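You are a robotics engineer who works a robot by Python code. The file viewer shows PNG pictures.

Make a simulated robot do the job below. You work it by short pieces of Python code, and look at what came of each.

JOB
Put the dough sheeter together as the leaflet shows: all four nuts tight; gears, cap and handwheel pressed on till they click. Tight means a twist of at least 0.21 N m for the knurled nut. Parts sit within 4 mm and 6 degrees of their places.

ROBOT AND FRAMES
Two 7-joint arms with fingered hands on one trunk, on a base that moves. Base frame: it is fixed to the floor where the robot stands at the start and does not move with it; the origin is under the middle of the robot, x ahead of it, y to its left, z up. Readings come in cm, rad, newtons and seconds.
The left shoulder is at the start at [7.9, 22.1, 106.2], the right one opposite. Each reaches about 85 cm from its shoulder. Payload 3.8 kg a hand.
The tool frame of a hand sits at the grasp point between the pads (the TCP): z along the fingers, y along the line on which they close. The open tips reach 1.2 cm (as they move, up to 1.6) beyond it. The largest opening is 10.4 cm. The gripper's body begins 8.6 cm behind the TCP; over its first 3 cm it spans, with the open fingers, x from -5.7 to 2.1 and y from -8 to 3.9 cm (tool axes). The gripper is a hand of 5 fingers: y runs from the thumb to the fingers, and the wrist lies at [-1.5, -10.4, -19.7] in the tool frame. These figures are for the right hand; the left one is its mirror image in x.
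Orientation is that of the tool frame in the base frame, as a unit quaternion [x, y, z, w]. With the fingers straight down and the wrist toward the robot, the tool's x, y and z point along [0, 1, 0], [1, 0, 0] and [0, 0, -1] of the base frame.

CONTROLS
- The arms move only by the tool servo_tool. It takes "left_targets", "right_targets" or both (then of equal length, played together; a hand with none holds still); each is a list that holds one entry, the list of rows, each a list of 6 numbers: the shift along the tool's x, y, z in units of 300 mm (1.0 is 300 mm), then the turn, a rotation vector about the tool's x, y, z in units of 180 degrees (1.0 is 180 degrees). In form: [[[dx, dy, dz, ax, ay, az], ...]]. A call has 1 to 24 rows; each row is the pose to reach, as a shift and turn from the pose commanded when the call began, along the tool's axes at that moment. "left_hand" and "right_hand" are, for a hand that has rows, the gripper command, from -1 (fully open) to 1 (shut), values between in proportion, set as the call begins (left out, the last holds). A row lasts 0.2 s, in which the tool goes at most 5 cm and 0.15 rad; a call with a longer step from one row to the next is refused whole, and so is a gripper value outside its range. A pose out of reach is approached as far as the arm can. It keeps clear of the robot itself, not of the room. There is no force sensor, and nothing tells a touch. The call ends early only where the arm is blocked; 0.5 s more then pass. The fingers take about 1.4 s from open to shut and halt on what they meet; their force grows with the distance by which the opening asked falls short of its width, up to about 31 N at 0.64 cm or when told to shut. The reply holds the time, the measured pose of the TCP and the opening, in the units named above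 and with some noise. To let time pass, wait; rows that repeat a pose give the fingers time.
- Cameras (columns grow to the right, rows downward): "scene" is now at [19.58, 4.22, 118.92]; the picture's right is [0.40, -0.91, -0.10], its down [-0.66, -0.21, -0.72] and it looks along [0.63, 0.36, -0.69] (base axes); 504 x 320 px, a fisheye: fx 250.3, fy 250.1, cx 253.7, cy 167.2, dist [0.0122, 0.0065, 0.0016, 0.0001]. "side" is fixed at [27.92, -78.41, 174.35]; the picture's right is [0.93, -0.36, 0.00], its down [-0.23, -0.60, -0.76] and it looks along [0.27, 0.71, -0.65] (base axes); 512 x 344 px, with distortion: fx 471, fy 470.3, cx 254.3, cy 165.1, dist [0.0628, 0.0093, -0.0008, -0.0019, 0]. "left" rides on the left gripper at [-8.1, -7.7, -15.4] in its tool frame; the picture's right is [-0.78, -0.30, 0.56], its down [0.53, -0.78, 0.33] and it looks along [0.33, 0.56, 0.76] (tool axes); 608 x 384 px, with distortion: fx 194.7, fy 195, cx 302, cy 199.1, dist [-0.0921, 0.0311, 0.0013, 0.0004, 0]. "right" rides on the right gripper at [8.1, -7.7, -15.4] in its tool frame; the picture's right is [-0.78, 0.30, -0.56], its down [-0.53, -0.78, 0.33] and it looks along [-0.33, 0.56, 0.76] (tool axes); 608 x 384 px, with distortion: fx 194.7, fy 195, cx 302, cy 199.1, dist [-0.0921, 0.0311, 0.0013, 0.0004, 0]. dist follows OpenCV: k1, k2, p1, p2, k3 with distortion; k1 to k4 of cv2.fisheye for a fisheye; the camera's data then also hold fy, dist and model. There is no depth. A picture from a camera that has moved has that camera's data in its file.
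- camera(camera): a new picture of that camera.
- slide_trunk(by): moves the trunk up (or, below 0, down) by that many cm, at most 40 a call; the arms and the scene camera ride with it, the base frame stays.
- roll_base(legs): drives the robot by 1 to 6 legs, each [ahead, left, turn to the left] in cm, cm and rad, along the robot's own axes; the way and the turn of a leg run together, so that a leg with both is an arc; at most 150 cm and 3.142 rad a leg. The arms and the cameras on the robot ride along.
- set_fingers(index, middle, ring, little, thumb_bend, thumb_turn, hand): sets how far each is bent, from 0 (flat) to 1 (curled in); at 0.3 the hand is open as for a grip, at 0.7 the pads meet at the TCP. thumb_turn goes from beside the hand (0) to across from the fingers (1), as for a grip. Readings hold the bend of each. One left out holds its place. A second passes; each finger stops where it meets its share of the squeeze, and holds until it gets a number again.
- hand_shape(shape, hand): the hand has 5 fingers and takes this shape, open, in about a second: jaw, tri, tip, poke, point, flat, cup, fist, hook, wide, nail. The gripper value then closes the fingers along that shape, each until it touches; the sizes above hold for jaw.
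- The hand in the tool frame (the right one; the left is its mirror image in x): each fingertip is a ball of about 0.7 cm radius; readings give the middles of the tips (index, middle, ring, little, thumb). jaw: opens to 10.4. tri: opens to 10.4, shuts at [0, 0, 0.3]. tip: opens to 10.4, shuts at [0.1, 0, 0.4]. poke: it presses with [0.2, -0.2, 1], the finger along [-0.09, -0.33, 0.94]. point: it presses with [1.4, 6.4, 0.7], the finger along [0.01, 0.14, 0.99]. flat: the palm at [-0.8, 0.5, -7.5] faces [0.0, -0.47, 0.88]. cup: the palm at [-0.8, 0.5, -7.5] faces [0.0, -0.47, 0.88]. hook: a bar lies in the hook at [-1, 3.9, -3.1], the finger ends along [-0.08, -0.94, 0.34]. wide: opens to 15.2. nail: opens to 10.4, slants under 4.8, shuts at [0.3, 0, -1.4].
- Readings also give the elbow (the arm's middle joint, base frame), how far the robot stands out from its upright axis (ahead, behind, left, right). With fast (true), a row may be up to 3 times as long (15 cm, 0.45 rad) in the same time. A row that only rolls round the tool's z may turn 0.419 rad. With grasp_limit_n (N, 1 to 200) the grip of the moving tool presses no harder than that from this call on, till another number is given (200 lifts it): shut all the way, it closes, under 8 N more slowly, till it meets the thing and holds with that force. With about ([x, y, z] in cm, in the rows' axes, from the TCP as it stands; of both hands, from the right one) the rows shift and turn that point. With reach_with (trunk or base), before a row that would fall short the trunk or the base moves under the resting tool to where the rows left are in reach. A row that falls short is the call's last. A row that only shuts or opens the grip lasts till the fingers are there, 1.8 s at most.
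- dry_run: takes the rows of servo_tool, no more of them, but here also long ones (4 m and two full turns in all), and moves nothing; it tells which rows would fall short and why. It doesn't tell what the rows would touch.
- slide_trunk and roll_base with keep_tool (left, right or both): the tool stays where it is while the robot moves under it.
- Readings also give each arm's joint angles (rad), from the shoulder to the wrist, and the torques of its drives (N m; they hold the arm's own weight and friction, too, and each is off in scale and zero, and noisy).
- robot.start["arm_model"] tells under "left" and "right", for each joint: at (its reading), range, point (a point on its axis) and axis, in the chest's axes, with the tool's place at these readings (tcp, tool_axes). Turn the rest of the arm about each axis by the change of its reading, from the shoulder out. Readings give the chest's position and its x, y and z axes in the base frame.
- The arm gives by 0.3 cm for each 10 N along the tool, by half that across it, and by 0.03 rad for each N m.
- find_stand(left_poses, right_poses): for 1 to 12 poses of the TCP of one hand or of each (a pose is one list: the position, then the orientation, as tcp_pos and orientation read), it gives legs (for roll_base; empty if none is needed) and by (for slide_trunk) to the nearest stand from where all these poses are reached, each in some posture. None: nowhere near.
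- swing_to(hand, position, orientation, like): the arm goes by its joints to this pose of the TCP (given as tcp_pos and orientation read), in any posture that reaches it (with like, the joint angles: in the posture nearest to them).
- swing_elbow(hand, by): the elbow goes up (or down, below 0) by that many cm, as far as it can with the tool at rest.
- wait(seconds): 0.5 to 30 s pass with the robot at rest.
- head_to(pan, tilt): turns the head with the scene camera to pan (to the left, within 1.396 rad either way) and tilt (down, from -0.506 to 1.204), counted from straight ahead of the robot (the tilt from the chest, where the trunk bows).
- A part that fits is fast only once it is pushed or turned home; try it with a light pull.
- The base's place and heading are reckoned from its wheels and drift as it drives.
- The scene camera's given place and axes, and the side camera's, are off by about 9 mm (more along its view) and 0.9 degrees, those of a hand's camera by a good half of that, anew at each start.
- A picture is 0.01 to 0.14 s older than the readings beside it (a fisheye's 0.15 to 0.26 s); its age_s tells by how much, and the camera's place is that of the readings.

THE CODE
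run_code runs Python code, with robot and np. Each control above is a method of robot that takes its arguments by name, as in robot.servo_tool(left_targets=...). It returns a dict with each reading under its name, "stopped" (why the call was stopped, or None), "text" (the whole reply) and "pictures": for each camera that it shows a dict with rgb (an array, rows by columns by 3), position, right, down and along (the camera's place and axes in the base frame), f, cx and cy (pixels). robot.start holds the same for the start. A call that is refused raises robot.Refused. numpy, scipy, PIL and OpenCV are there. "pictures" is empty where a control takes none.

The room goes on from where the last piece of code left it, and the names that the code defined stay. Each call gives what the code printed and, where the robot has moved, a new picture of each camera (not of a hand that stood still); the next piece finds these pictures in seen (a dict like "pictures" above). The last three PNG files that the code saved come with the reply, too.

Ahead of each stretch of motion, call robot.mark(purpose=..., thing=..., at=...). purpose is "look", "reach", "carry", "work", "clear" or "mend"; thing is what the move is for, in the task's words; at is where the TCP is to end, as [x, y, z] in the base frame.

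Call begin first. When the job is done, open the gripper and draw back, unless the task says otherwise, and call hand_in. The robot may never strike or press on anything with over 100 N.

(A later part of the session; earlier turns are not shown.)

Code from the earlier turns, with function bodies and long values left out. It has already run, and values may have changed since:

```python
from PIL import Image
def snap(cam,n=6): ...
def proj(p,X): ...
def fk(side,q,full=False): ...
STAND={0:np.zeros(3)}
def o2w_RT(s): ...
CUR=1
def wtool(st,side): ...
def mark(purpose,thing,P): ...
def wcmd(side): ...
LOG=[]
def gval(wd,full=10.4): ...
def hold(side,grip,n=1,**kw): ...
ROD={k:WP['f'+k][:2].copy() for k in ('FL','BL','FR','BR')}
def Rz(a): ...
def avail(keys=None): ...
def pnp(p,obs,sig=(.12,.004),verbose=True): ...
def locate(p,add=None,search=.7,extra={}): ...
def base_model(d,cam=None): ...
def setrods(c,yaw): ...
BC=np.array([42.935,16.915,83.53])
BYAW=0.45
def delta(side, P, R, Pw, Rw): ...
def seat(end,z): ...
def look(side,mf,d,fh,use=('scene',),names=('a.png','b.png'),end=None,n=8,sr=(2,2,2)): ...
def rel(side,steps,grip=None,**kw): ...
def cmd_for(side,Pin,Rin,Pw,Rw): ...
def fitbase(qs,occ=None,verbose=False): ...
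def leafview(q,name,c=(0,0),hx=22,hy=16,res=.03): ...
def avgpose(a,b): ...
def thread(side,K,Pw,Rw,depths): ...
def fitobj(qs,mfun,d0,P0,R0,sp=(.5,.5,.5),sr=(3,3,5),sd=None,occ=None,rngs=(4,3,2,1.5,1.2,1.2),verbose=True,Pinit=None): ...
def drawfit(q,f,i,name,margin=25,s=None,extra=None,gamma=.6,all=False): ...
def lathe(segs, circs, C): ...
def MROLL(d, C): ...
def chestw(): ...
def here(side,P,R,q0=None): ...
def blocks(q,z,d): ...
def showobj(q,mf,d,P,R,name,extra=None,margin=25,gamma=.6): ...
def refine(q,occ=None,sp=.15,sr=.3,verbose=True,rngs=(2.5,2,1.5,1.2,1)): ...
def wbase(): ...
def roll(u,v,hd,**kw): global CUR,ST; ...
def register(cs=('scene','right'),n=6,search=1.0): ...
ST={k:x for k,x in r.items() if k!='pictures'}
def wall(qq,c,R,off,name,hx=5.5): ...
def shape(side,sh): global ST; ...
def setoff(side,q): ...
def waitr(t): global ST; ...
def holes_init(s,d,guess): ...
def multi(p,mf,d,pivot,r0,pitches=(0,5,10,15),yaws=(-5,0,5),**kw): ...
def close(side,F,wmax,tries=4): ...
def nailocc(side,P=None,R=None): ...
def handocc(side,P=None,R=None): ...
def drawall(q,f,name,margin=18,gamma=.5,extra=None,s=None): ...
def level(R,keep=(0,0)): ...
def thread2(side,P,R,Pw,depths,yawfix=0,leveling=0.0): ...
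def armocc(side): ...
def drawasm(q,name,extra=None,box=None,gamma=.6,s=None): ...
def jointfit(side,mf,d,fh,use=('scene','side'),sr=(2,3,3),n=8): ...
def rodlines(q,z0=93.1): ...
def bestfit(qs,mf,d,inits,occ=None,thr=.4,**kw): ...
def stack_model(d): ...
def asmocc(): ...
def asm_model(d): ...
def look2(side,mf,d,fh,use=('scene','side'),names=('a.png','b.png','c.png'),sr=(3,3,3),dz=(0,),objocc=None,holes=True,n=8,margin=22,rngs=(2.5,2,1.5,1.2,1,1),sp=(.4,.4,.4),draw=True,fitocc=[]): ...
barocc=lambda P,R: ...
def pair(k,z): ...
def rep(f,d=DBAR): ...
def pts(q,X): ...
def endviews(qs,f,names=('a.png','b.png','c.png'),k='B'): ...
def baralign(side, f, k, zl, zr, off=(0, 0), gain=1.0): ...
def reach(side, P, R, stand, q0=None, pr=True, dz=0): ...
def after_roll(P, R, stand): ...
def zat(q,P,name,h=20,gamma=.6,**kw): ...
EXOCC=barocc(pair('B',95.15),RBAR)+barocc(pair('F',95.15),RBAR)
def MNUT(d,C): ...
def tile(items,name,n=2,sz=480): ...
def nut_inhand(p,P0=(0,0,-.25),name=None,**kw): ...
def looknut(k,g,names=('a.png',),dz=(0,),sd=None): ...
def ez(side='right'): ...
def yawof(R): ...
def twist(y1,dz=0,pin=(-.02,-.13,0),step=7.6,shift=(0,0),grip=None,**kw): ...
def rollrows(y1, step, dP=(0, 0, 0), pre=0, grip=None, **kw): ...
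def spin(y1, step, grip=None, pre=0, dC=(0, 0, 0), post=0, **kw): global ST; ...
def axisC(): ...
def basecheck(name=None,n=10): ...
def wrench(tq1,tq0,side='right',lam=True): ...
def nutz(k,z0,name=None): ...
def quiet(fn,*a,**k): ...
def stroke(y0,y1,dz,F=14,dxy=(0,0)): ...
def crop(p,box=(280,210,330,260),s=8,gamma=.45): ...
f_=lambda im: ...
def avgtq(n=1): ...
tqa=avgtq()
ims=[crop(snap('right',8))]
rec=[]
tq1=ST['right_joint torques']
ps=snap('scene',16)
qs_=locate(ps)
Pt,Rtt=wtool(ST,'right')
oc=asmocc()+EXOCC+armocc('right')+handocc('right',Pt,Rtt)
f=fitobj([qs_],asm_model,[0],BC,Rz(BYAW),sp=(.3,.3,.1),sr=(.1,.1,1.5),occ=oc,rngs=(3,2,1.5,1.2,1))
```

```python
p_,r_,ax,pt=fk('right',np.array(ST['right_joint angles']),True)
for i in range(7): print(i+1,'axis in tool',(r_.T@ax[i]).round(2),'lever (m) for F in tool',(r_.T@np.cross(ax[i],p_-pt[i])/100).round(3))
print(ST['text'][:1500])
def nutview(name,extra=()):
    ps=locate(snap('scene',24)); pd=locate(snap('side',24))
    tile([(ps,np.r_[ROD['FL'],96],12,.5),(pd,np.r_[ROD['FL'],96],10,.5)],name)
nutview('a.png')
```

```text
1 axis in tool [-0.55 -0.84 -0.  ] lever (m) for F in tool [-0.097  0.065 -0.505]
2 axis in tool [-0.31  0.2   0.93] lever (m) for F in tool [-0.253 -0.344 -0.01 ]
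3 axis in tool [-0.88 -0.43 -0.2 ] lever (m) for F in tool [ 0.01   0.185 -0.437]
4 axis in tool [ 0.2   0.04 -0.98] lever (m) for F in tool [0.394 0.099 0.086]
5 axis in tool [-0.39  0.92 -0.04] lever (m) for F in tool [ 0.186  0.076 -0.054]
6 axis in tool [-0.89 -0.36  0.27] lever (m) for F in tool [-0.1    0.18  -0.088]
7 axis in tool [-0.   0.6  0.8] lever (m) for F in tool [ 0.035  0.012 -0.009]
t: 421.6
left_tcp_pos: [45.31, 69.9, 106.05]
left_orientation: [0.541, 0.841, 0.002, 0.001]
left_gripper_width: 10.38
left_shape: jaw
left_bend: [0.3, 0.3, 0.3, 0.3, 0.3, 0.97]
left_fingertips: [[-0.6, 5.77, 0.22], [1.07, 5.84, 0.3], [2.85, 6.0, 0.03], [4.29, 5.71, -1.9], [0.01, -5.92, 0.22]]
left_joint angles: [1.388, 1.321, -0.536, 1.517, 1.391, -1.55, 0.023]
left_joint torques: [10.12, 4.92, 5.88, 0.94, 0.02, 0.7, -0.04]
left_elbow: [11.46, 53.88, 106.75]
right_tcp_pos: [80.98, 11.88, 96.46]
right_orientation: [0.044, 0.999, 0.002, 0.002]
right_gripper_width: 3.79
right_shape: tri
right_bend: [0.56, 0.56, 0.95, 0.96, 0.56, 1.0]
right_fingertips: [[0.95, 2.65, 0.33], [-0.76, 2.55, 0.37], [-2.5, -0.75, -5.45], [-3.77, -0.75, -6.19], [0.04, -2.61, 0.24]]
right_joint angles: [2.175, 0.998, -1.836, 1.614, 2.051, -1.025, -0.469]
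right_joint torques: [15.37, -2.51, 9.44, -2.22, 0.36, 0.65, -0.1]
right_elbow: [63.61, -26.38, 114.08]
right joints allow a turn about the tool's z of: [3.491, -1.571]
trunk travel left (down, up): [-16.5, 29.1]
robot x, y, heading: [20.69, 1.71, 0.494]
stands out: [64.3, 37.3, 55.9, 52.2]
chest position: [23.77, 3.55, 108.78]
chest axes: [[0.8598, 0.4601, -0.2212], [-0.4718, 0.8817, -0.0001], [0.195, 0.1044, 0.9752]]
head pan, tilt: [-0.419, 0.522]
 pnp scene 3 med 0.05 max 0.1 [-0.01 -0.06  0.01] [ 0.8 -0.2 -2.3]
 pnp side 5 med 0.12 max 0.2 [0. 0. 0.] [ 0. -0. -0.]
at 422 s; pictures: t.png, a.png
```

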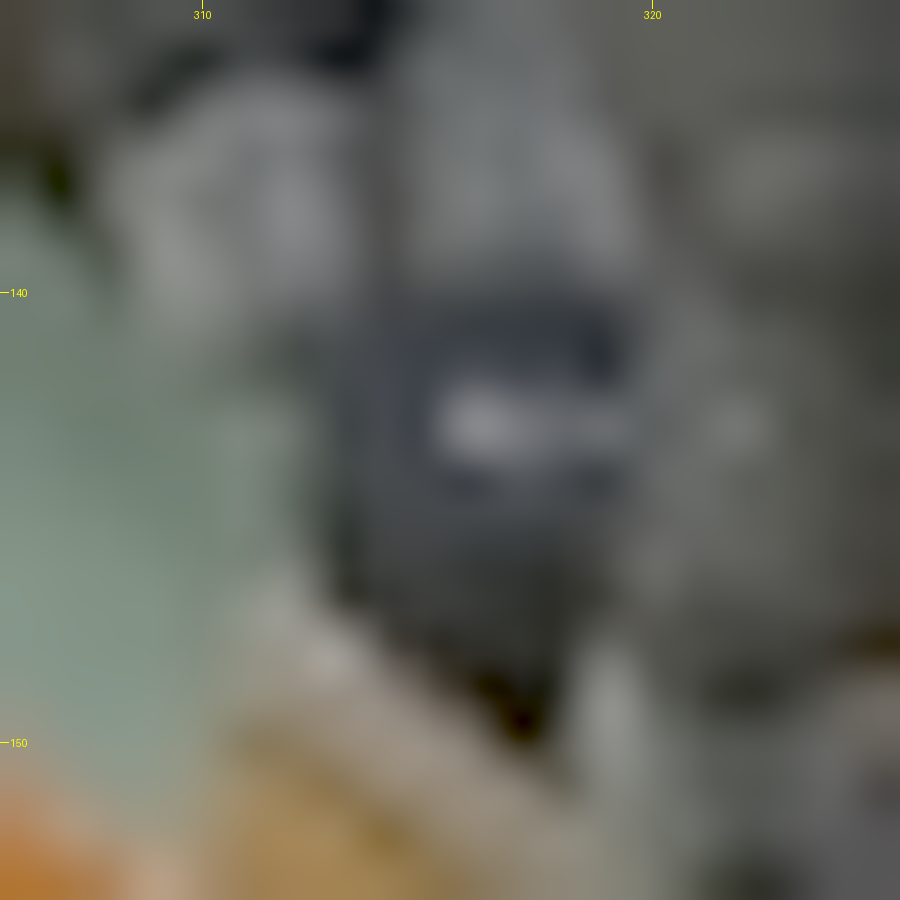

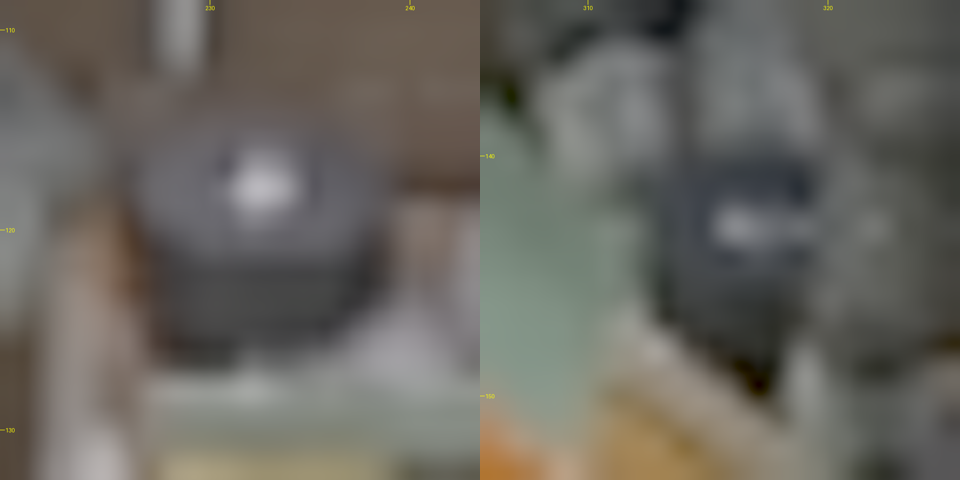

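```python
def wrench(tq1,tq0,side='right',q=None,pr=True,pm=.06):
    p,r,ax,pt=fk(side,np.array(ST[side+'_joint angles'] if q is None else q),True)
    A=np.hstack([(np.cross(ax,p-pt)/100)@r,ax@r])
    sg=np.array([.6,.6,.5,.4,.15,.15,.035]); d=np.array(tq1)-np.array(tq0)
    pri=np.array([30,30,30,pm,pm,1.0]); H=(A/sg[:,None]).T@(A/sg[:,None])+np.diag(1/pri**2); x=np.linalg.solve(H,(A/sg[:,None]).T@(d/sg))
    if pr: print('  tool F',x[:3].round(1),'twist cw %.2f +- %.2f'%(x[5],np.sqrt(np.linalg.inv(H)[5,5])),'res',((d-A@x)/sg).round(1))
    return x
for (c0,s0),(c1,s1) in zip(LOG[:-1],LOG[1:]):
    if s1['t']>326 and s1['right_gripper_width']>3.3 and s0['right_gripper_width']<2.3 and np.abs(np.array(s0['right_joint angles'])-s1['right_joint angles']).max()<.05:
        print(s1['t'],s0['right_gripper_width'],[s0['right_fingertips'][i][:2] for i in (0,1,4)],end=''); wrench(s0['right_joint torques'],s1['right_joint torques'],q=s1['right_joint angles'])
before={c_:snap(c_,24) for c_ in ('right','scene','side')}
mark('work','nut',np.r_[ROD['FL'],96.4])
P0,R0=wcmd('right'); d=R0@np.array([.12,.1,0])
x=stroke(69,-55,0,F=14,dxy=d[:2])
after={c_:snap(c_,24) for c_ in ('right','scene','side')}
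Image.fromarray(np.vstack([np.hstack([crop(D_['right']),crop(D_['scene'],(220,106,246,132),16),crop(D_['side'],(306,133,328,155),18)]) for D_ in (before,after)])).save('a.png')
```

```text
327.5 1.8 [[0.88, 1.47], [-0.93, 1.37], [0.09, -1.92]]  tool F [-1.5  0.5  4.3] twist cw -0.03 +- 0.06 res [-0.1 -0.6 -0.  -0.6  0.  -0.1 -0. ]
336.4 1.91 [[0.91, 1.42], [-1.08, 1.5], [-0.02, -2.04]]  tool F [-1.2  4.6 -5.1] twist cw -0.01 +- 0.06 res [ 0.3 -0.1 -0.3 -0.5  0.3  0.1 -0. ]
346.1 1.77 [[0.87, 1.51], [-0.9, 1.38], [-0.02, -2.02]]  tool F [ 0.6 -0.5  1.3] twist cw -0.05 +- 0.06 res [-0.2 -0.1  0.3 -0.8  0.3  0.  -0.1]
355.6 1.9 [[0.85, 1.4], [-0.95, 1.6], [0.03, -1.91]]  tool F [-2.7 -1.  -1. ] twist cw 0.10 +- 0.06 res [-0.5 -0.3  0.4 -0.4 -0.  -0.2 -0. ]
365.4 1.82 [[0.91, 1.49], [-0.76, 1.51], [-0.17, -1.79]]  tool F [ 4.9  1.3 -1.6] twist cw 0.05 +- 0.06 res [ 0.7  0.1 -0.6 -0.1  0.3  0.2 -0. ]
374.6 1.7 [[0.86, 1.24], [-0.94, 1.47], [-0.11, -1.98]]  tool F [ 0.4 -2.5  0.4] twist cw 0.11 +- 0.06 res [-0.6 -1.3  0.2 -0.8 -0.1 -0.4 -0. ]
384.0 1.72 [[0.86, 1.48], [-0.94, 1.39], [0.01, -1.92]]  tool F [ 6.4  0.3 -1. ] twist cw 0.07 +- 0.06 res [-0.1 -0.4 -0.1 -0.1 -0.1 -0.1  0. ]
393.5 1.81 [[0.85, 1.44], [-0.88, 1.58], [0.08, -1.88]]  tool F [-3.7 -0.6  1. ] twist cw 0.08 +- 0.06 res [-0.4 -1.2 -0.  -0.5 -0.1 -0.3 -0. ]
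402.9 1.64 [[0.87, 1.6], [-0.88, 1.44], [0.02, -1.94]]  tool F [-0.5 -0.4  1. ] twist cw 0.02 +- 0.06 res [-0.5 -0.   0.5 -0.4  0.  -0.1 -0. ]
412.6 1.02 [[1.01, 1.0], [-0.86, 1.19], [-0.41, -1.54]]  tool F [-5.7  4.5 -1.6] twist cw 0.18 +- 0.06 res [-0.6 -0.2  0.5  0.  -0.3 -0.3  0. ]
421.6 0.01 [[1.07, 0.42], [-0.79, 0.48], [-1.08, 1.0]]  tool F [  4.7 -15.3  -1.5] twist cw 0.02 +- 0.06 res [ 0.5  0.6 -0.4  0.8 -0.3  0.3  0. ]
t 427.6 tips [[0.99, 1.07, 0.35], [-0.89, 0.63, 0.3], [-0.99, 0.08, -0.34]] err [ 0.12 -0.62 -0.04]
  tool F [ 5.8 -6.5 -2.8] twist cw 0.03 +- 0.06 res [-0.6 -3.  -0.4 -0.7 -0.5 -0.8  0. ]
  in tool end [ 0.04 -0.02 -0.28] start [-0.16  0.01 -0.33] cmd z 96.36
at 430 s; pictures: scene, side, a.png
```

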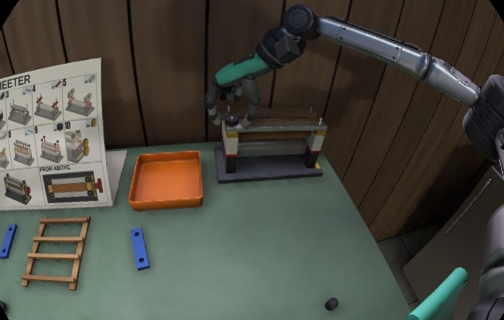

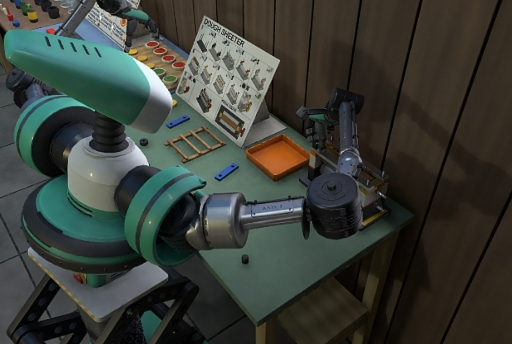

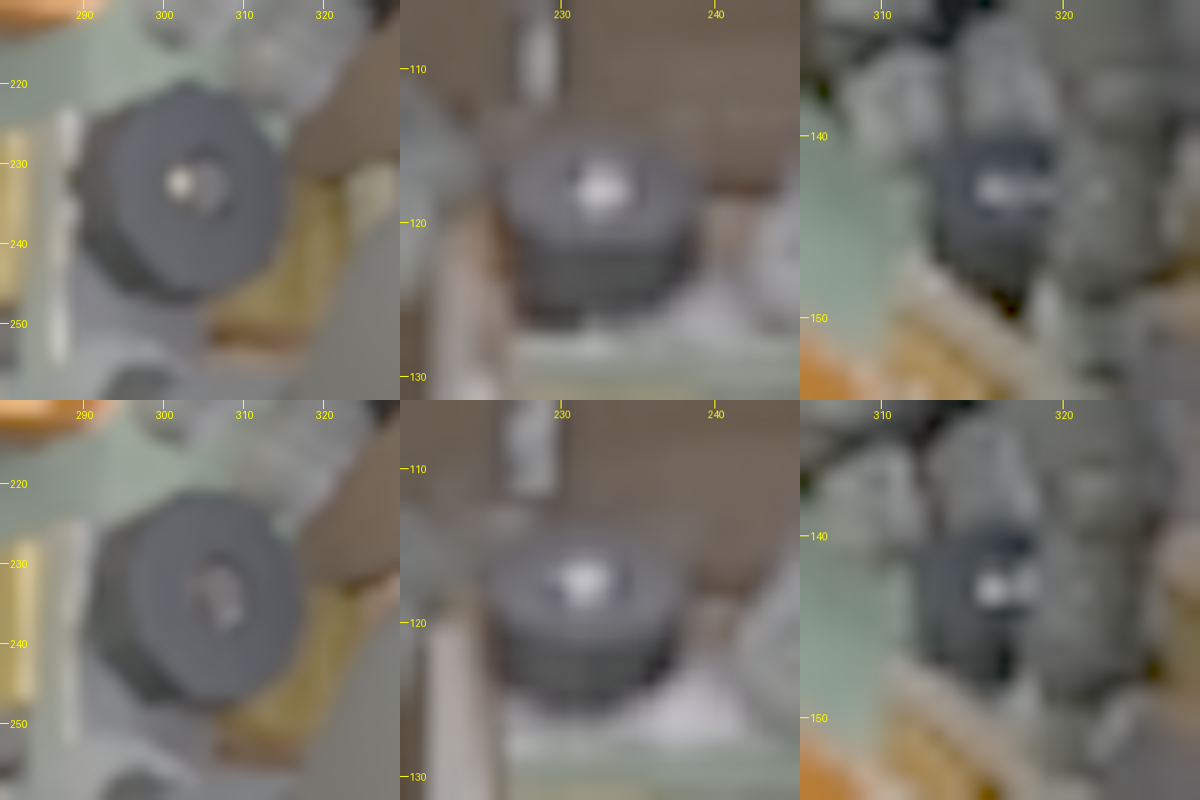

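```python
def tips3(): return [ST['right_fingertips'][i][:2] for i in (0,1,4)]
tqo=ST['right_joint torques']
hold('right',gval(1.15),n=2,grasp_limit_n=30); print(tips3(),ST['right_joint torques'])
rec=[]; ims=[crop(snap('right',8))]
for y in (46,23,0):
    quiet(spin,y,8); rec.append((ST['right_joint torques'],ST['right_joint angles'])); print(y,ST['right_gripper_width'],tips3(),ST['right_joint torques'],ez().round(2)); ims.append(crop(snap('right',8)))
    if ST['right_fingertips'][4][1]>-.6: break
Image.fromarray(np.hstack(ims)).save('a.png')
tq1=ST['right_joint torques']; hold('right',gval(3.8)); print(ST['right_joint torques']); x=wrench(tq1,ST['right_joint torques'])
```

```text
right t 431.6 P [40.17 26.69 96.5 ] err [0.2  0.03 0.14] [-0.1 -0.1 -0.1] w 1.5 q [ 2.2   0.99 -1.86  1.62  2.06 -1.02 -0.46]
[[0.82, 1.32], [-0.9, 1.34], [-0.06, -1.5]] [16.34, -2.52, 10.1, -2.04, 0.57, 0.38, 0.0]
46 1.14 [[1.07, 1.11], [-0.92, 1.32], [-0.36, -1.38]] [14.97, -2.0, 8.89, -3.7, -0.46, 0.27, -0.1] [0.12 0.05 0.16]
23 1.17 [[0.82, 1.31], [-0.84, 1.18], [-0.05, -1.56]] [14.17, -2.4, 9.1, -2.26, -0.05, 0.29, -0.05] [ 0.32 -0.04  0.08]
0 1.12 [[0.94, 1.45], [-0.86, 1.26], [-0.09, -1.6]] [13.24, -3.95, 8.55, -1.5, 0.59, 0.69, 0.04] [ 0.14 -0.18  0.16]
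right t 437.1 P [40.03 26.6  96.45] err [0.1  0.04 0.09] [ 0.  -0.3  0.1] w 3.73 q [ 2.46  0.86 -2.12  1.91  1.33 -1.18  1.28]
[15.42, -2.2, 9.33, -3.51, -0.52, 0.18, -0.06]
  tool F [ 3.9 -2.4  4.2] twist cw 0.04 +- 0.06 res [ 0.2 -0.5 -0.2 -0.4  0.3 -0.  -0. ]
at 437 s; pictures: scene, right, side, a.png
```

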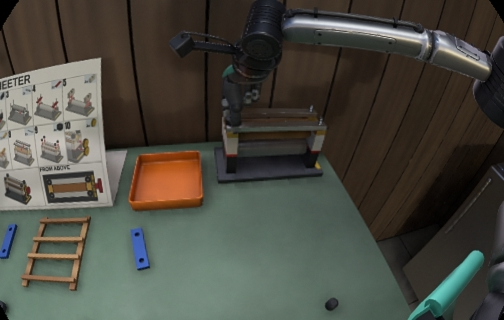

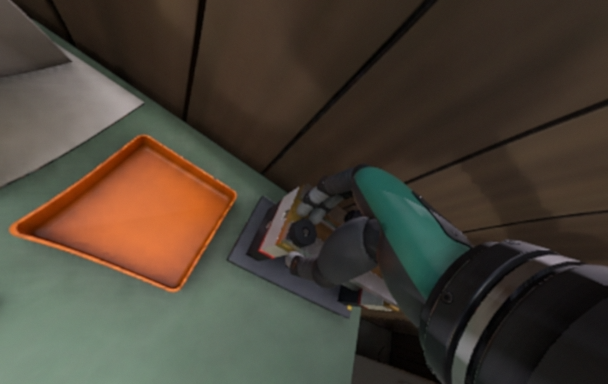

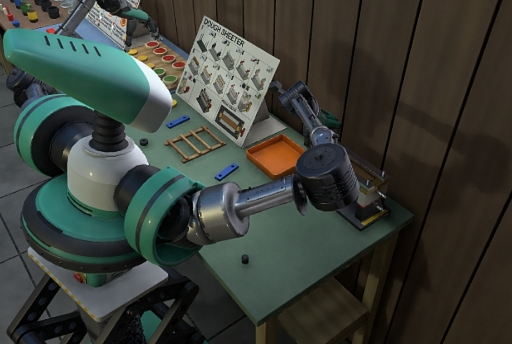

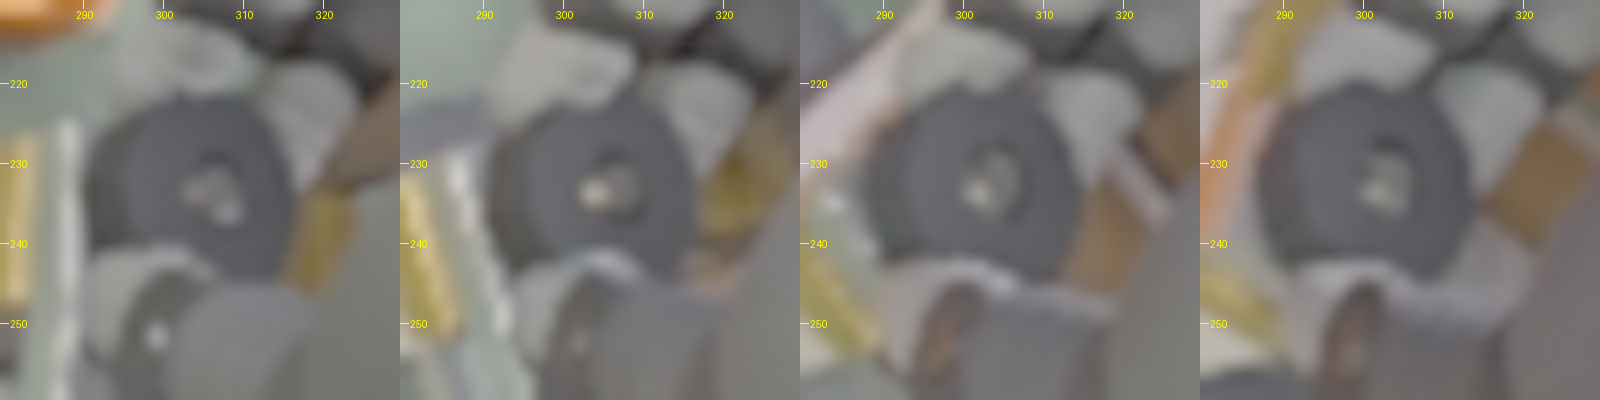

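```python
import inspect
print({k:v for k,v in ST.items() if k not in('text',)})
S={c:snap(c,6) for c in ('right','scene','side')}
for c in S: Image.fromarray(S[c]['rgb']).resize((S[c]['rgb'].shape[1]*2,S[c]['rgb'].shape[0]*2),Image.LANCZOS).save(c+'.png')
```

```text
{'stopped': None, 't': 437.1, 'left_tcp_pos': [45.4, 69.97, 105.97], 'left_orientation': [0.541, 0.841, 0.003, 0.0], 'left_gripper_width': 10.38, 'left_shape': 'jaw', 'left_bend': [0.3, 0.3, 0.3, 0.3, 0.3, 0.97], 'left_fingertips': [[-0.6, 5.77, 0.22], [1.07, 5.84, 0.3], [2.85, 6.0, 0.03], [4.29, 5.71, -1.9], [0.01, -5.92, 0.22]], 'left_joint angles': [1.389, 1.321, -0.538, 1.517, 1.391, -1.55, 0.023], 'left_joint torques': [9.95, 4.85, 5.86, 1.04, -0.04, 0.73, -0.09], 'left_elbow': [11.24, 53.56, 106.93], 'right_tcp_pos': [80.85, 12.05, 96.45], 'right_orientation': [0.601, 0.799, 0.002, 0.001], 'right_gripper_width': 3.73, 'right_shape': 'tri', 'right_bend': [0.55, 0.55, 0.95, 0.96, 0.55, 1.0], 'right_fingertips': [[0.79, 2.51, 0.48], [-0.84, 2.57, 0.44], [-2.56, -0.71, -5.58], [-3.57, -0.77, -6.12], [-0.02, -2.65, 0.24]], 'right_joint angles': [2.461, 0.862, -2.117, 1.911, 1.333, -1.183, 1.285], 'right_joint torques': [15.42, -2.2, 9.33, -3.51, -0.52, 0.18, -0.06], 'right_elbow': [62.78, -24.27, 119.78], "right joints allow a turn about the tool's z of": [2.269, -2.793], 'trunk travel left (down, up)': [-16.5, 29.1], 'robot x, y, heading': [20.68, 1.71, 0.494], 'stands out': [63.8, 37.3, 55.9, 50.3], 'chest position': [23.92, 3.47, 108.67], 'chest axes': [[0.8598, 0.4601, -0.2215], [-0.4719, 0.8817, -0.0001], [0.1953, 0.1046, 0.9752]], 'head pan, tilt': [-0.419, 0.522]}
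at 437 s; pictures: right.png, scene.png, side.png
```

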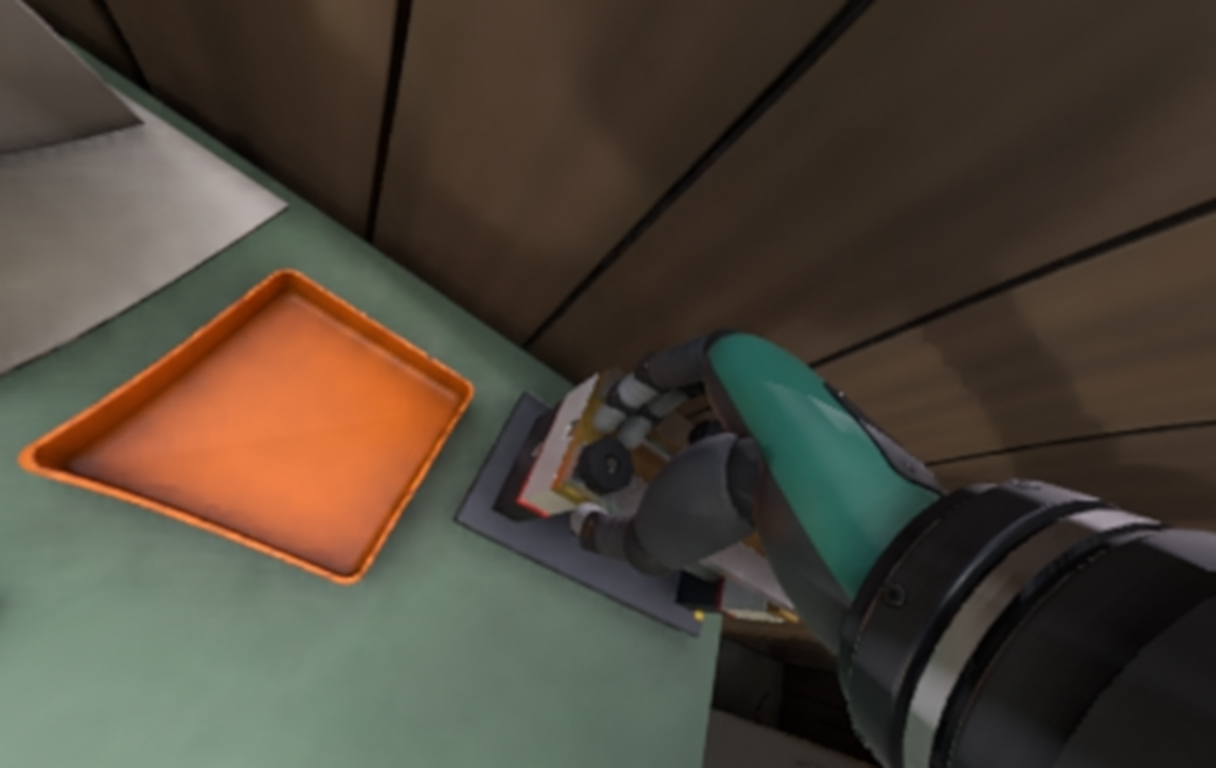

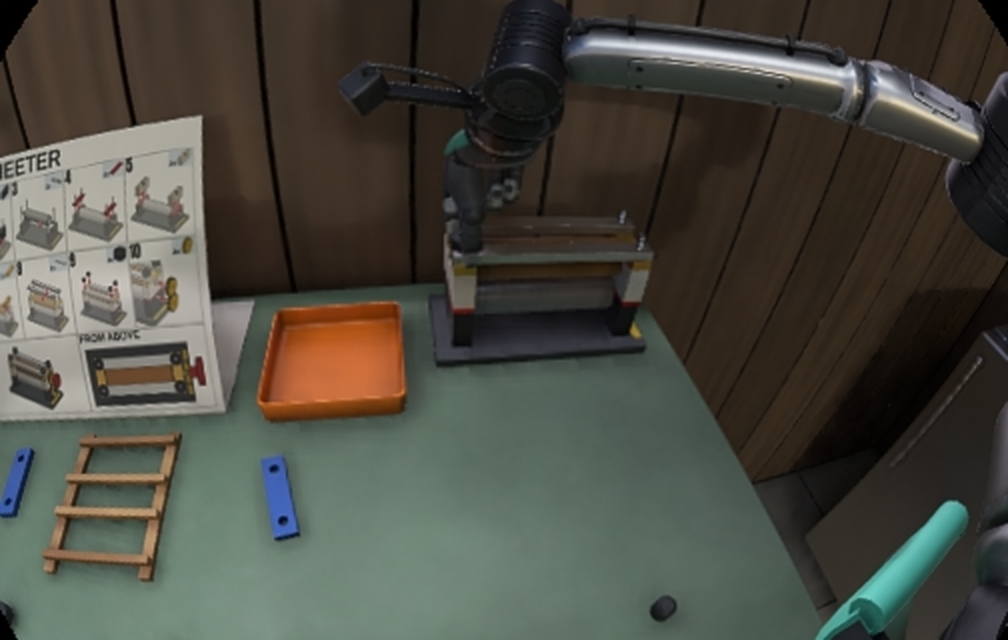

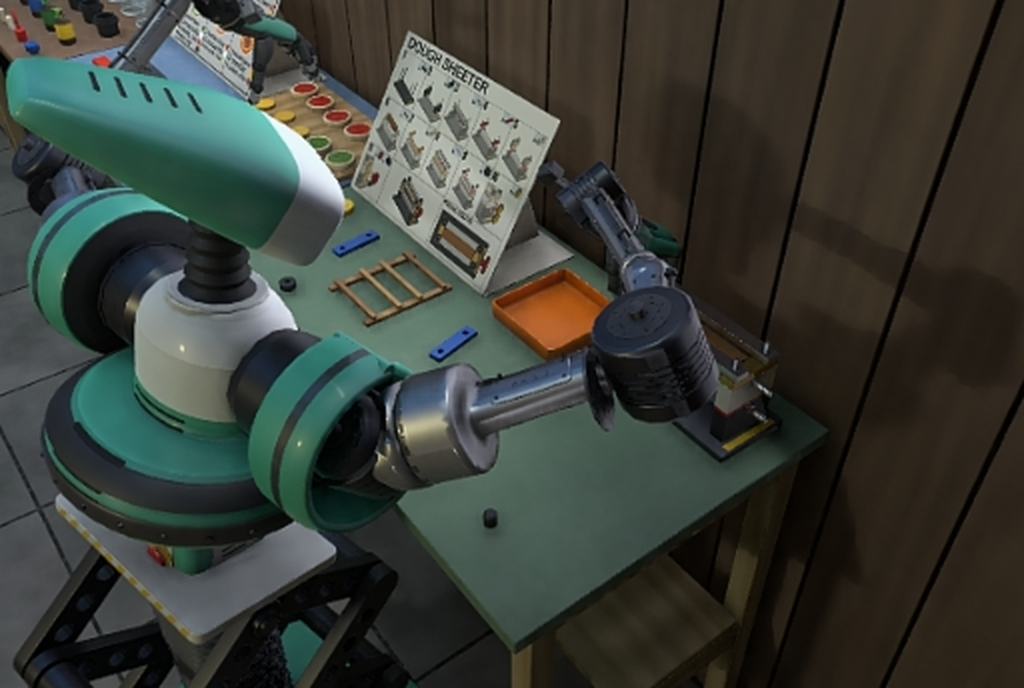

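```python
A_,t_=o2w_RT(STAND[CUR])
for c,s in LOG[-46:]:
    P=A_@c['right'][0]+t_; R=A_@c['right'][1]; Pm,Rm=wtool(s,'right')
    ft=np.array(s['right_fingertips'])[[0,1,4]]
    print('%.1f y%4.0f z%.2f e%s w%.2f'%(s['t'],yawof(R),P[2],(R.T@(Pm-P)).round(2),s['right_gripper_width']),' '.join('(%.2f %.2f %.2f)'%tuple(x) for x in ft),[s['right_bend'][i] for i in (0,1,4,5)],s['right_joint torques'])
q=locate(S['right']); zat(q,np.r_[ROD['FL'],96.6],'a.png',30,gamma=.45)
```

```text
319.5 y  92 z97.63 e[-0.04  0.01 -0.01] w1.73 (0.88 1.57 0.39) (-0.95 1.53 0.34) (-0.01 -1.85 0.28) [0.63, 0.64, 0.62, 1.0] [17.47, 0.86, 9.37, 0.44, 0.86, 0.4, 0.0]
320.5 y  92 z96.93 e[-0.16 -0.01 -0.16] w1.73 (0.85 1.56 0.44) (-0.93 1.37 0.37) (-0.07 -1.85 0.35) [0.63, 0.64, 0.62, 1.0] [15.89, 2.01, 8.4, -0.3, 0.52, 0.01, -0.11]
321.2 y  92 z96.66 e[-0.16 -0.01 -0.39] w1.74 (0.85 1.56 0.44) (-0.93 1.37 0.37) (-0.07 -1.85 0.35) [0.63, 0.65, 0.62, 1.0] [14.08, 1.85, 7.08, 0.09, 0.09, -0.23, -0.13]
325.8 y -60 z96.61 e[-0.11 -0.1  -0.38] w1.80 (0.88 1.47 0.40) (-0.93 1.37 0.37) (0.09 -1.92 0.29) [0.64, 0.65, 0.61, 1.0] [15.97, -0.12, 7.37, -1.83, 0.05, -0.59, -0.15]
327.5 y -60 z96.61 e[ 0.08  0.02 -0.22] w3.73 (0.84 2.67 0.43) (-0.92 2.56 0.37) (-0.02 -2.74 0.33) [0.55, 0.55, 0.56, 1.0] [18.34, -0.1, 8.89, -1.82, -0.44, -0.43, -0.04]
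330.4 y 105 z96.76 e[-0.18 -0.12 -0.18] w3.73 (0.84 2.67 0.43) (-0.92 2.56 0.37) (-0.02 -2.74 0.33) [0.55, 0.55, 0.56, 1.0] [18.43, -0.53, 9.22, -1.0, 0.77, 0.3, 0.0]
334.9 y -55 z96.95 e[ 0.12 -0.02  0.04] w1.91 (0.91 1.42 0.33) (-1.08 1.50 0.36) (-0.02 -2.04 0.35) [0.66, 0.65, 0.61, 1.0] [20.34, 1.39, 8.96, -4.55, -1.57, -1.33, 0.0]
336.4 y -55 z96.95 e[ 0.09  0.26 -0.  ] w3.90 (0.88 2.49 0.38) (-0.97 2.63 0.35) (0.03 -2.71 0.30) [0.56, 0.56, 0.55, 1.0] [17.51, -0.57, 8.71, -2.75, -0.5, -0.43, -0.05]
339.1 y 105 z96.95 e[-0.12  0.01 -0.08] w3.91 (0.89 2.61 0.36) (-0.78 2.61 0.29) (0.03 -2.71 0.30) [0.56, 0.56, 0.55, 1.0] [18.63, -0.85, 9.21, -1.0, 0.78, 0.2, -0.01]
344.5 y -55 z96.85 e[-0.04  0.02 -0.  ] w1.77 (0.87 1.51 0.38) (-0.90 1.38 0.38) (-0.02 -2.02 0.32) [0.63, 0.65, 0.61, 1.0] [17.09, -0.66, 8.58, -3.0, -0.32, -0.17, -0.07]
346.1 y -55 z96.85 e[-0.02  0.    0.05] w3.86 (0.89 2.54 0.35) (-0.92 2.63 0.43) (-0.03 -2.68 0.35) [0.55, 0.55, 0.55, 1.0] [17.83, -0.28, 8.63, -2.91, -0.52, -0.42, -0.03]
348.9 y 105 z96.85 e[ 0.04 -0.04 -0.  ] w3.80 (0.89 2.54 0.35) (-0.92 2.63 0.43) (-0.03 -2.68 0.35) [0.55, 0.55, 0.56, 1.0] [18.31, -0.4, 9.36, -1.23, 0.87, 0.19, -0.1]
353.9 y -55 z96.75 e[ 0.15  0.12 -0.15] w1.90 (0.85 1.40 0.44) (-0.95 1.60 0.34) (0.03 -1.91 0.34) [0.65, 0.63, 0.62, 1.0] [17.32, -0.55, 8.92, -2.91, -0.13, -0.97, -0.06]
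355.6 y -55 z96.75 e[ 0.13  0.15 -0.13] w3.74 (0.88 2.63 0.37) (-0.77 2.59 0.48) (0.02 -2.72 0.31) [0.56, 0.55, 0.55, 1.0] [17.43, -0.44, 8.65, -3.15, -0.52, -0.43, -0.04]
358.4 y 105 z96.75 e[-0.06 -0.18  0.11] w3.74 (0.88 2.63 0.37) (-0.77 2.59 0.48) (0.02 -2.72 0.31) [0.56, 0.55, 0.55, 1.0] [18.28, -1.07, 9.69, -1.17, 0.97, 0.2, -0.05]
363.9 y -55 z96.68 e[-0.03 -0.01 -0.09] w1.82 (0.91 1.49 0.45) (-0.76 1.51 0.45) (-0.17 -1.79 0.22) [0.64, 0.64, 0.62, 1.0] [19.29, -0.21, 9.13, -4.2, -1.36, 0.31, 0.19]
365.4 y -55 z96.68 e[ 0.11  0.13 -0.09] w3.85 (0.89 2.61 0.35) (-0.90 2.56 0.45) (-0.02 -2.76 0.30) [0.56, 0.55, 0.55, 1.0] [17.52, -0.17, 8.56, -3.01, -0.49, -0.44, -0.05]
368.1 y 105 z96.68 e[-0.11  0.13  0.01] w3.86 (0.89 2.61 0.35) (-0.90 2.56 0.45) (-0.02 -2.76 0.30) [0.56, 0.55, 0.55, 1.0] [18.06, -0.77, 9.49, -1.59, 0.76, 0.15, 0.0]
373.1 y -55 z96.61 e[0.13 0.17 0.02] w1.70 (0.86 1.24 0.48) (-0.94 1.47 0.42) (-0.11 -1.98 0.29) [0.65, 0.64, 0.62, 1.0] [17.18, -1.76, 9.09, -2.94, -0.11, -0.21, -0.01]
374.6 y -55 z96.61 e[ 0.18  0.14 -0.02] w3.97 (0.88 2.56 0.44) (-0.87 2.68 0.40) (-0.02 -2.72 0.31) [0.55, 0.55, 0.54, 1.0] [17.83, -0.05, 8.53, -3.18, -0.51, -0.43, -0.07]
377.4 y 105 z96.61 e[-0.22 -0.03 -0.14] w3.88 (0.88 2.56 0.44) (-0.87 2.68 0.40) (-0.02 -2.72 0.31) [0.55, 0.55, 0.55, 1.0] [17.78, -0.11, 9.58, -1.41, 0.93, 0.13, -0.05]
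382.4 y -55 z96.54 e[ 0.06  0.24 -0.06] w1.72 (0.86 1.48 0.37) (-0.94 1.39 0.37) (0.01 -1.92 0.35) [0.63, 0.65, 0.62, 1.0] [18.34, -1.55, 9.64, -4.52, -1.32, 0.61, 0.26]
384.0 y -55 z96.54 e[ 0.01  0.1  -0.08] w3.78 (0.81 2.61 0.39) (-0.83 2.56 0.40) (0.02 -2.66 0.35) [0.55, 0.56, 0.55, 1.0] [17.2, -0.67, 8.47, -3.38, -0.45, -0.48, -0.03]
386.7 y 105 z96.54 e[-0.11 -0.12  0.05] w3.79 (0.81 2.61 0.39) (-0.83 2.56 0.40) (0.02 -2.66 0.35) [0.55, 0.56, 0.55, 1.0] [18.57, -1.15, 9.12, -1.41, 0.76, 0.22, 0.0]
392.0 y -55 z96.48 e[ 0.3   0.17 -0.12] w1.81 (0.85 1.44 0.42) (-0.88 1.58 0.37) (0.08 -1.88 0.33) [0.64, 0.63, 0.61, 1.0] [16.27, -0.45, 7.55, -2.92, 0.1, -1.11, -0.13]
393.5 y -55 z96.48 e[ 0.13  0.1  -0.03] w3.98 (0.86 2.62 0.42) (-0.88 2.97 0.37) (0.04 -2.72 0.27) [0.55, 0.53, 0.55, 1.0] [17.45, -0.05, 8.33, -3.45, -0.52, -0.41, -0.04]
396.2 y 105 z96.48 e[-0.06 -0.04 -0.03] w3.83 (0.86 2.62 0.42) (-0.91 2.57 0.47) (0.04 -2.72 0.27) [0.55, 0.55, 0.55, 1.0] [18.59, -0.36, 9.41, -1.6, 0.76, 0.31, -0.02]
401.4 y -55 z96.42 e[ 0.01  0.07 -0.12] w1.64 (0.87 1.60 0.44) (-0.88 1.44 0.30) (0.02 -1.94 0.33) [0.63, 0.65, 0.62, 1.0] [16.16, -1.04, 7.96, -3.4, -0.11, -0.48, -0.13]
402.9 y -55 z96.42 e[-0.05  0.05 -0.12] w3.96 (0.92 2.61 0.48) (-0.87 3.15 0.41) (0.00 -2.74 0.28) [0.55, 0.52, 0.55, 1.0] [17.04, -0.95, 8.01, -3.55, -0.34, -0.43, -0.11]
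405.6 y 105 z96.42 e[-0.02 -0.07 -0.02] w3.70 (0.92 2.61 0.48) (-0.91 2.68 0.42) (0.00 -2.72 0.30) [0.55, 0.55, 0.56, 1.0] [17.86, -1.25, 8.77, -1.74, 0.69, 0.22, 0.0]
411.1 y -55 z96.36 e[ 0.31  0.14 -0.19] w1.02 (1.01 1.00 0.45) (-0.86 1.19 0.26) (-0.41 -1.54 0.24) [0.67, 0.67, 0.64, 1.0] [17.36, 1.37, 6.62, -4.38, -0.69, -2.19, -0.05]
412.6 y -55 z96.36 e[ 0.02  0.17 -0.05] w3.74 (0.92 2.59 0.33) (-0.89 2.63 0.46) (-0.18 -2.69 0.33) [0.55, 0.56, 0.55, 1.0] [17.33, -0.91, 8.19, -3.7, -0.45, -0.41, -0.06]
415.3 y 105 z96.36 e[-0.1  -0.04 -0.11] w3.75 (0.92 2.59 0.33) (-0.89 2.63 0.46) (0.00 -2.67 0.33) [0.55, 0.56, 0.55, 1.0] [17.77, -0.49, 8.65, -1.5, 0.7, 0.28, -0.03]
416.6 y 105 z96.36 e[-0.08  0.18 -0.06] w1.06 (0.90 1.08 0.46) (-0.87 1.05 0.53) (0.00 -1.96 0.35) [0.65, 0.67, 0.62, 1.0] [16.05, -0.87, 7.74, -1.39, 0.47, 0.18, -0.08]
417.7 y  93 z96.36 e[ 0.22  0.19 -0.16] w0.33 (0.66 0.82 0.50) (-0.87 1.05 0.53) (-0.27 -1.60 0.30) [0.67, 0.67, 0.64, 1.0] [16.13, -1.11, 8.14, -2.48, -0.32, 0.14, -0.14]
418.8 y  81 z96.36 e[-0.06 -0.08 -0.13] w0.02 (1.30 0.48 0.50) (-1.31 0.73 0.40) (-0.69 -1.34 0.17) [0.68, 0.69, 0.66, 1.0] [15.21, -3.27, 9.14, -1.09, 0.83, 0.97, -0.12]
419.9 y  69 z96.36 e[-0.26  0.53 -0.22] w0.01 (1.07 0.42 0.52) (-0.79 0.48 0.33) (-1.08 1.00 -0.58) [0.67, 0.71, 0.78, 1.0] [15.01, 1.95, 7.12, -1.73, 0.11, -2.39, -0.09]
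421.6 y  69 z96.36 e[-0.1  -0.09 -0.1 ] w3.79 (0.95 2.65 0.33) (-0.76 2.55 0.37) (0.04 -2.61 0.24) [0.56, 0.56, 0.56, 1.0] [15.37, -2.51, 9.44, -2.22, 0.36, 0.65, -0.1]
426.1 y -55 z96.36 e[-0.26  0.58  0.04] w0.63 (0.99 1.07 0.35) (-0.89 0.63 0.30) (-0.99 0.08 -0.34) [0.67, 0.71, 0.68, 1.0] [18.25, -4.05, 11.51, -3.74, -0.17, 1.45, 0.14]
427.6 y -55 z96.36 e[ 0.06  0.18 -0.14] w6.18 (0.86 2.63 0.32) (-0.98 2.65 0.44) (1.32 -5.20 0.24) [0.55, 0.55, 0.37, 0.98] [16.91, 0.54, 8.16, -3.73, -0.24, -0.08, -0.03]
430.1 y  69 z96.36 e[-0.15  0.1  -0.18] w3.98 (0.86 2.63 0.32) (-0.98 2.65 0.44) (0.10 -2.71 0.27) [0.55, 0.55, 0.54, 1.0] [15.57, -2.58, 10.14, -2.27, 0.5, 0.56, -0.04]
431.6 y  69 z96.36 e[-0.17  0.09 -0.14] w1.50 (0.82 1.32 0.41) (-0.90 1.34 0.33) (-0.06 -1.50 0.20) [0.65, 0.66, 0.63, 1.0] [16.34, -2.52, 10.1, -2.04, 0.57, 0.38, 0.0]
432.9 y  46 z96.36 e[-0.05  0.12 -0.16] w1.14 (1.07 1.11 0.41) (-0.92 1.32 0.42) (-0.36 -1.38 0.18) [0.67, 0.66, 0.64, 1.0] [14.97, -2.0, 8.89, -3.7, -0.46, 0.27, -0.1]
434.4 y  23 z96.36 e[-0.16  0.28 -0.08] w1.17 (0.82 1.31 0.41) (-0.84 1.18 0.42) (-0.05 -1.56 0.30) [0.64, 0.66, 0.64, 1.0] [14.17, -2.4, 9.1, -2.26, -0.05, 0.29, -0.05]
435.8 y   0 z96.36 e[-0.18  0.14 -0.16] w1.12 (0.94 1.45 0.47) (-0.86 1.26 0.39) (-0.09 -1.60 0.26) [0.63, 0.65, 0.65, 1.0] [13.24, -3.95, 8.55, -1.5, 0.59, 0.69, 0.04]
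437.1 y   0 z96.36 e[ 0.04  0.1  -0.09] w3.73 (0.79 2.51 0.48) (-0.84 2.57 0.44) (-0.02 -2.65 0.24) [0.55, 0.55, 0.55, 1.0] [15.42, -2.2, 9.33, -3.51, -0.52, 0.18, -0.06]
at 437 s; pictures: a.png
```

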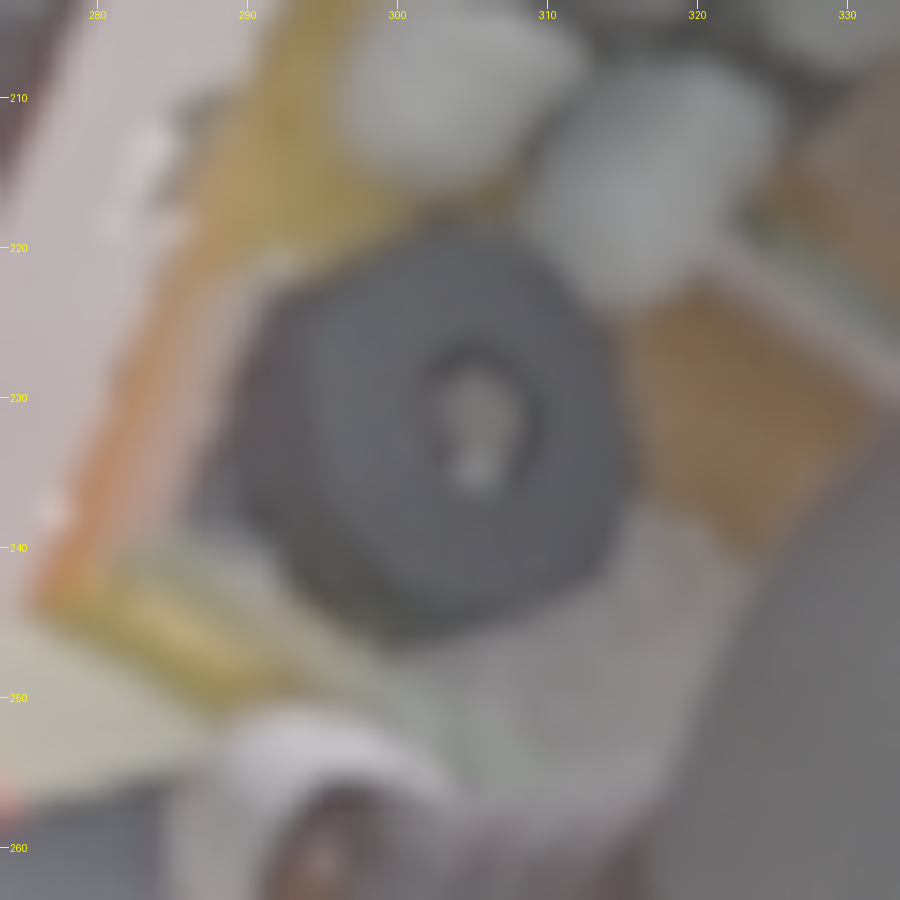

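```python
import cv2
from scipy import ndimage as ndi
def topview(q,C,z,half=2.4,n=480):
    g=np.linspace(half,-half,n); U,V=np.meshgrid(g,g,indexing='ij')   # up = +u, left = +v
    X=np.c_[(C[0]+U).ravel(),(C[1]+V).ravel(),np.full(n*n,z)]
    px=proj(q,X); im=np.stack([ndi.map_coordinates(q['f32'][...,k],[px[:,1],px[:,0]],order=3,mode='nearest') for k in range(3)],-1).reshape(n,n,3)
    return im
Sn=snap('right',24); qn=locate(Sn)
im=topview(qn,ROD['FL'],96.65)
gq=im.mean(2); print(np.percentile(gq,[1,10,30,50,90]))
o=np.clip((im-5)/55,0,1)**.8*255
sh=dict(qn); f_=qn['f32']; sh['f32']=f_+1.5*(f_-ndi.gaussian_filter(f_,(1.2,1.2,0)))
o2=np.clip((topview(sh,ROD['FL'],96.65)-5)/55,0,1)**.8*255
Image.fromarray(np.hstack([o,o2]).astype(np.uint8)).save('a.png')
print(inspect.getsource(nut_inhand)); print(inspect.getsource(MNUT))
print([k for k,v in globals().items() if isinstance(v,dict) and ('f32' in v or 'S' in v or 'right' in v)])
```

```text
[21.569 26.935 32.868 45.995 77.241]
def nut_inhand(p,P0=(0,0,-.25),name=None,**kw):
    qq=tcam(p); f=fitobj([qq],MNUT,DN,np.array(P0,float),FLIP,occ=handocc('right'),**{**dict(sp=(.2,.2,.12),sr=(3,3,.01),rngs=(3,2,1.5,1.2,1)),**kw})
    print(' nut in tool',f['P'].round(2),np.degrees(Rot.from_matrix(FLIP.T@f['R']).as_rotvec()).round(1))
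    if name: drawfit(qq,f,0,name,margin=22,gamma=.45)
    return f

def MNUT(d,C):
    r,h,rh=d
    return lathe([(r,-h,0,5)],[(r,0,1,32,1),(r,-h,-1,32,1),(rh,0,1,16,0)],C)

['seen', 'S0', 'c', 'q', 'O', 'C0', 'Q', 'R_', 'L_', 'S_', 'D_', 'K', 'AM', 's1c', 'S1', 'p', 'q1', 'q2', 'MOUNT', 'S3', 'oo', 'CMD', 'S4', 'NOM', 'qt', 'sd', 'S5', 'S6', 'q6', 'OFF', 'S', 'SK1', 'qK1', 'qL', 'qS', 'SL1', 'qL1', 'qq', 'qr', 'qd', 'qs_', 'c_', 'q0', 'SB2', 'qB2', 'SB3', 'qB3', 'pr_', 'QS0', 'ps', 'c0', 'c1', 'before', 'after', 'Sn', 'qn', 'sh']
at 437 s; pictures: a.png
```

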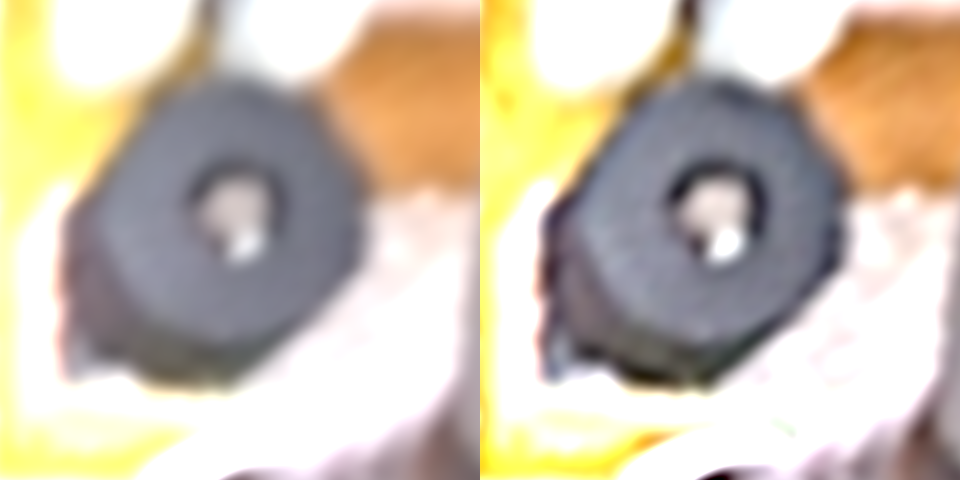

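```python
def polar(q,C,z,r0=.2,r1=2.0,nr=90,na=360):
    a=np.radians(np.arange(na)*360/na); r=np.linspace(r0,r1,nr); Rr,Aa=np.meshgrid(r,a,indexing='ij')
    X=np.c_[(C[0]+Rr*np.cos(Aa)).ravel(),(C[1]+Rr*np.sin(Aa)).ravel(),np.full(nr*na,z)]
    px=proj(q,X); return np.stack([ndi.map_coordinates(q['f32'][...,k],[px[:,1],px[:,0]],order=3,mode='nearest') for k in range(3)],-1).reshape(nr,na,3),r
Cn=np.array(ROD['FL'])+[.27,.08]
im,r=polar(qn,Cn,96.65)
o=np.clip((im-5)/110,0,1)**.7*255
a1=np.array(Image.fromarray(o.astype(np.uint8)).resize((1080,360),Image.BICUBIC))
g=np.linalg.norm(np.gradient(im,axis=0),axis=2); g=g/g[45:80].max(0)
a2=np.array(Image.fromarray((np.clip(g,0,1)**2*255).astype(np.uint8)).convert('RGB').resize((1080,360),Image.BICUBIC))
Image.fromarray(np.vstack([a1,a2])).save('a.png')
for nm in ('before','after'): 
    v=globals()[nm]; print(nm,list(v.keys())[:6])
```

```text
before ['right', 'scene', 'side']
after ['right', 'scene', 'side']
at 437 s; pictures: a.png
```

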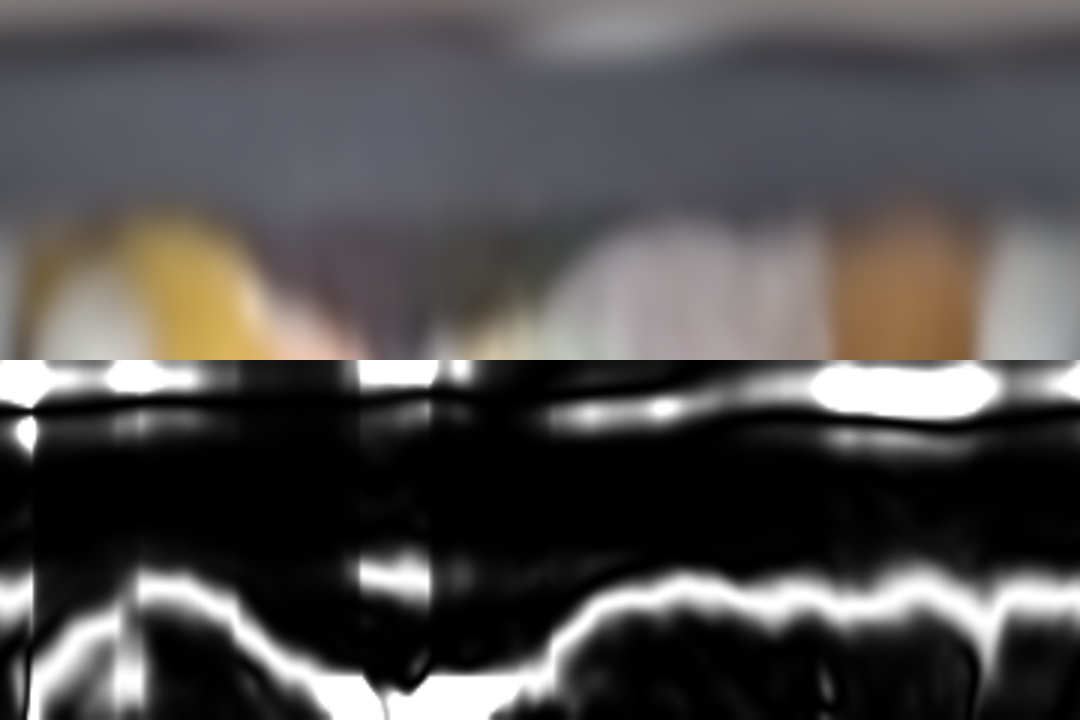

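```python
mark('work','front-left knurled nut',wcmd('right')[0]+[0,0,.22])
before=Sn
spin(-50,13,grip=gval(1.4),pre=4,dC=[0,0,.22],grasp_limit_n=30); tq1=ST['right_joint torques']; print(ez().round(2),ST['right_gripper_width'])
Sc={c:snap(c,8) for c in ('right','scene','side')}
qs=[locate(Sc[c]) for c in Sc]
tile([(q_,np.r_[ROD['FL'],96],h,.5) for q_,h in zip(qs,(34,20,16))],'a.png',n=3,sz=560)
```

```text
right t 439.4 P [39.7  26.29 96.59] err [-0.15 -0.26  0.01] [-0.5 -0.3 -0.2] w 1.67 q [ 2.42  0.55 -2.13  1.67  1.5  -1.65  2.05]
  tq [19.09, -1.77, 10.2, -6.04, -1.75, 1.02, 0.39] tips [[0.87, 1.71, 0.42], [-0.91, 0.96, 0.0], [-0.84, -1.13, 0.09]]
[-0.15 -0.26  0.01] 1.67
 pnp scene 3 med 0.03 max 0.1 [-0.04 -0.13  0.04] [ 1.  -0.1 -0.9]
 pnp side 4 med 0.12 max 0.2 [0. 0. 0.] [ 0. -0. -0.]
at 439 s; pictures: scene, right, side, t.png, a.png
```

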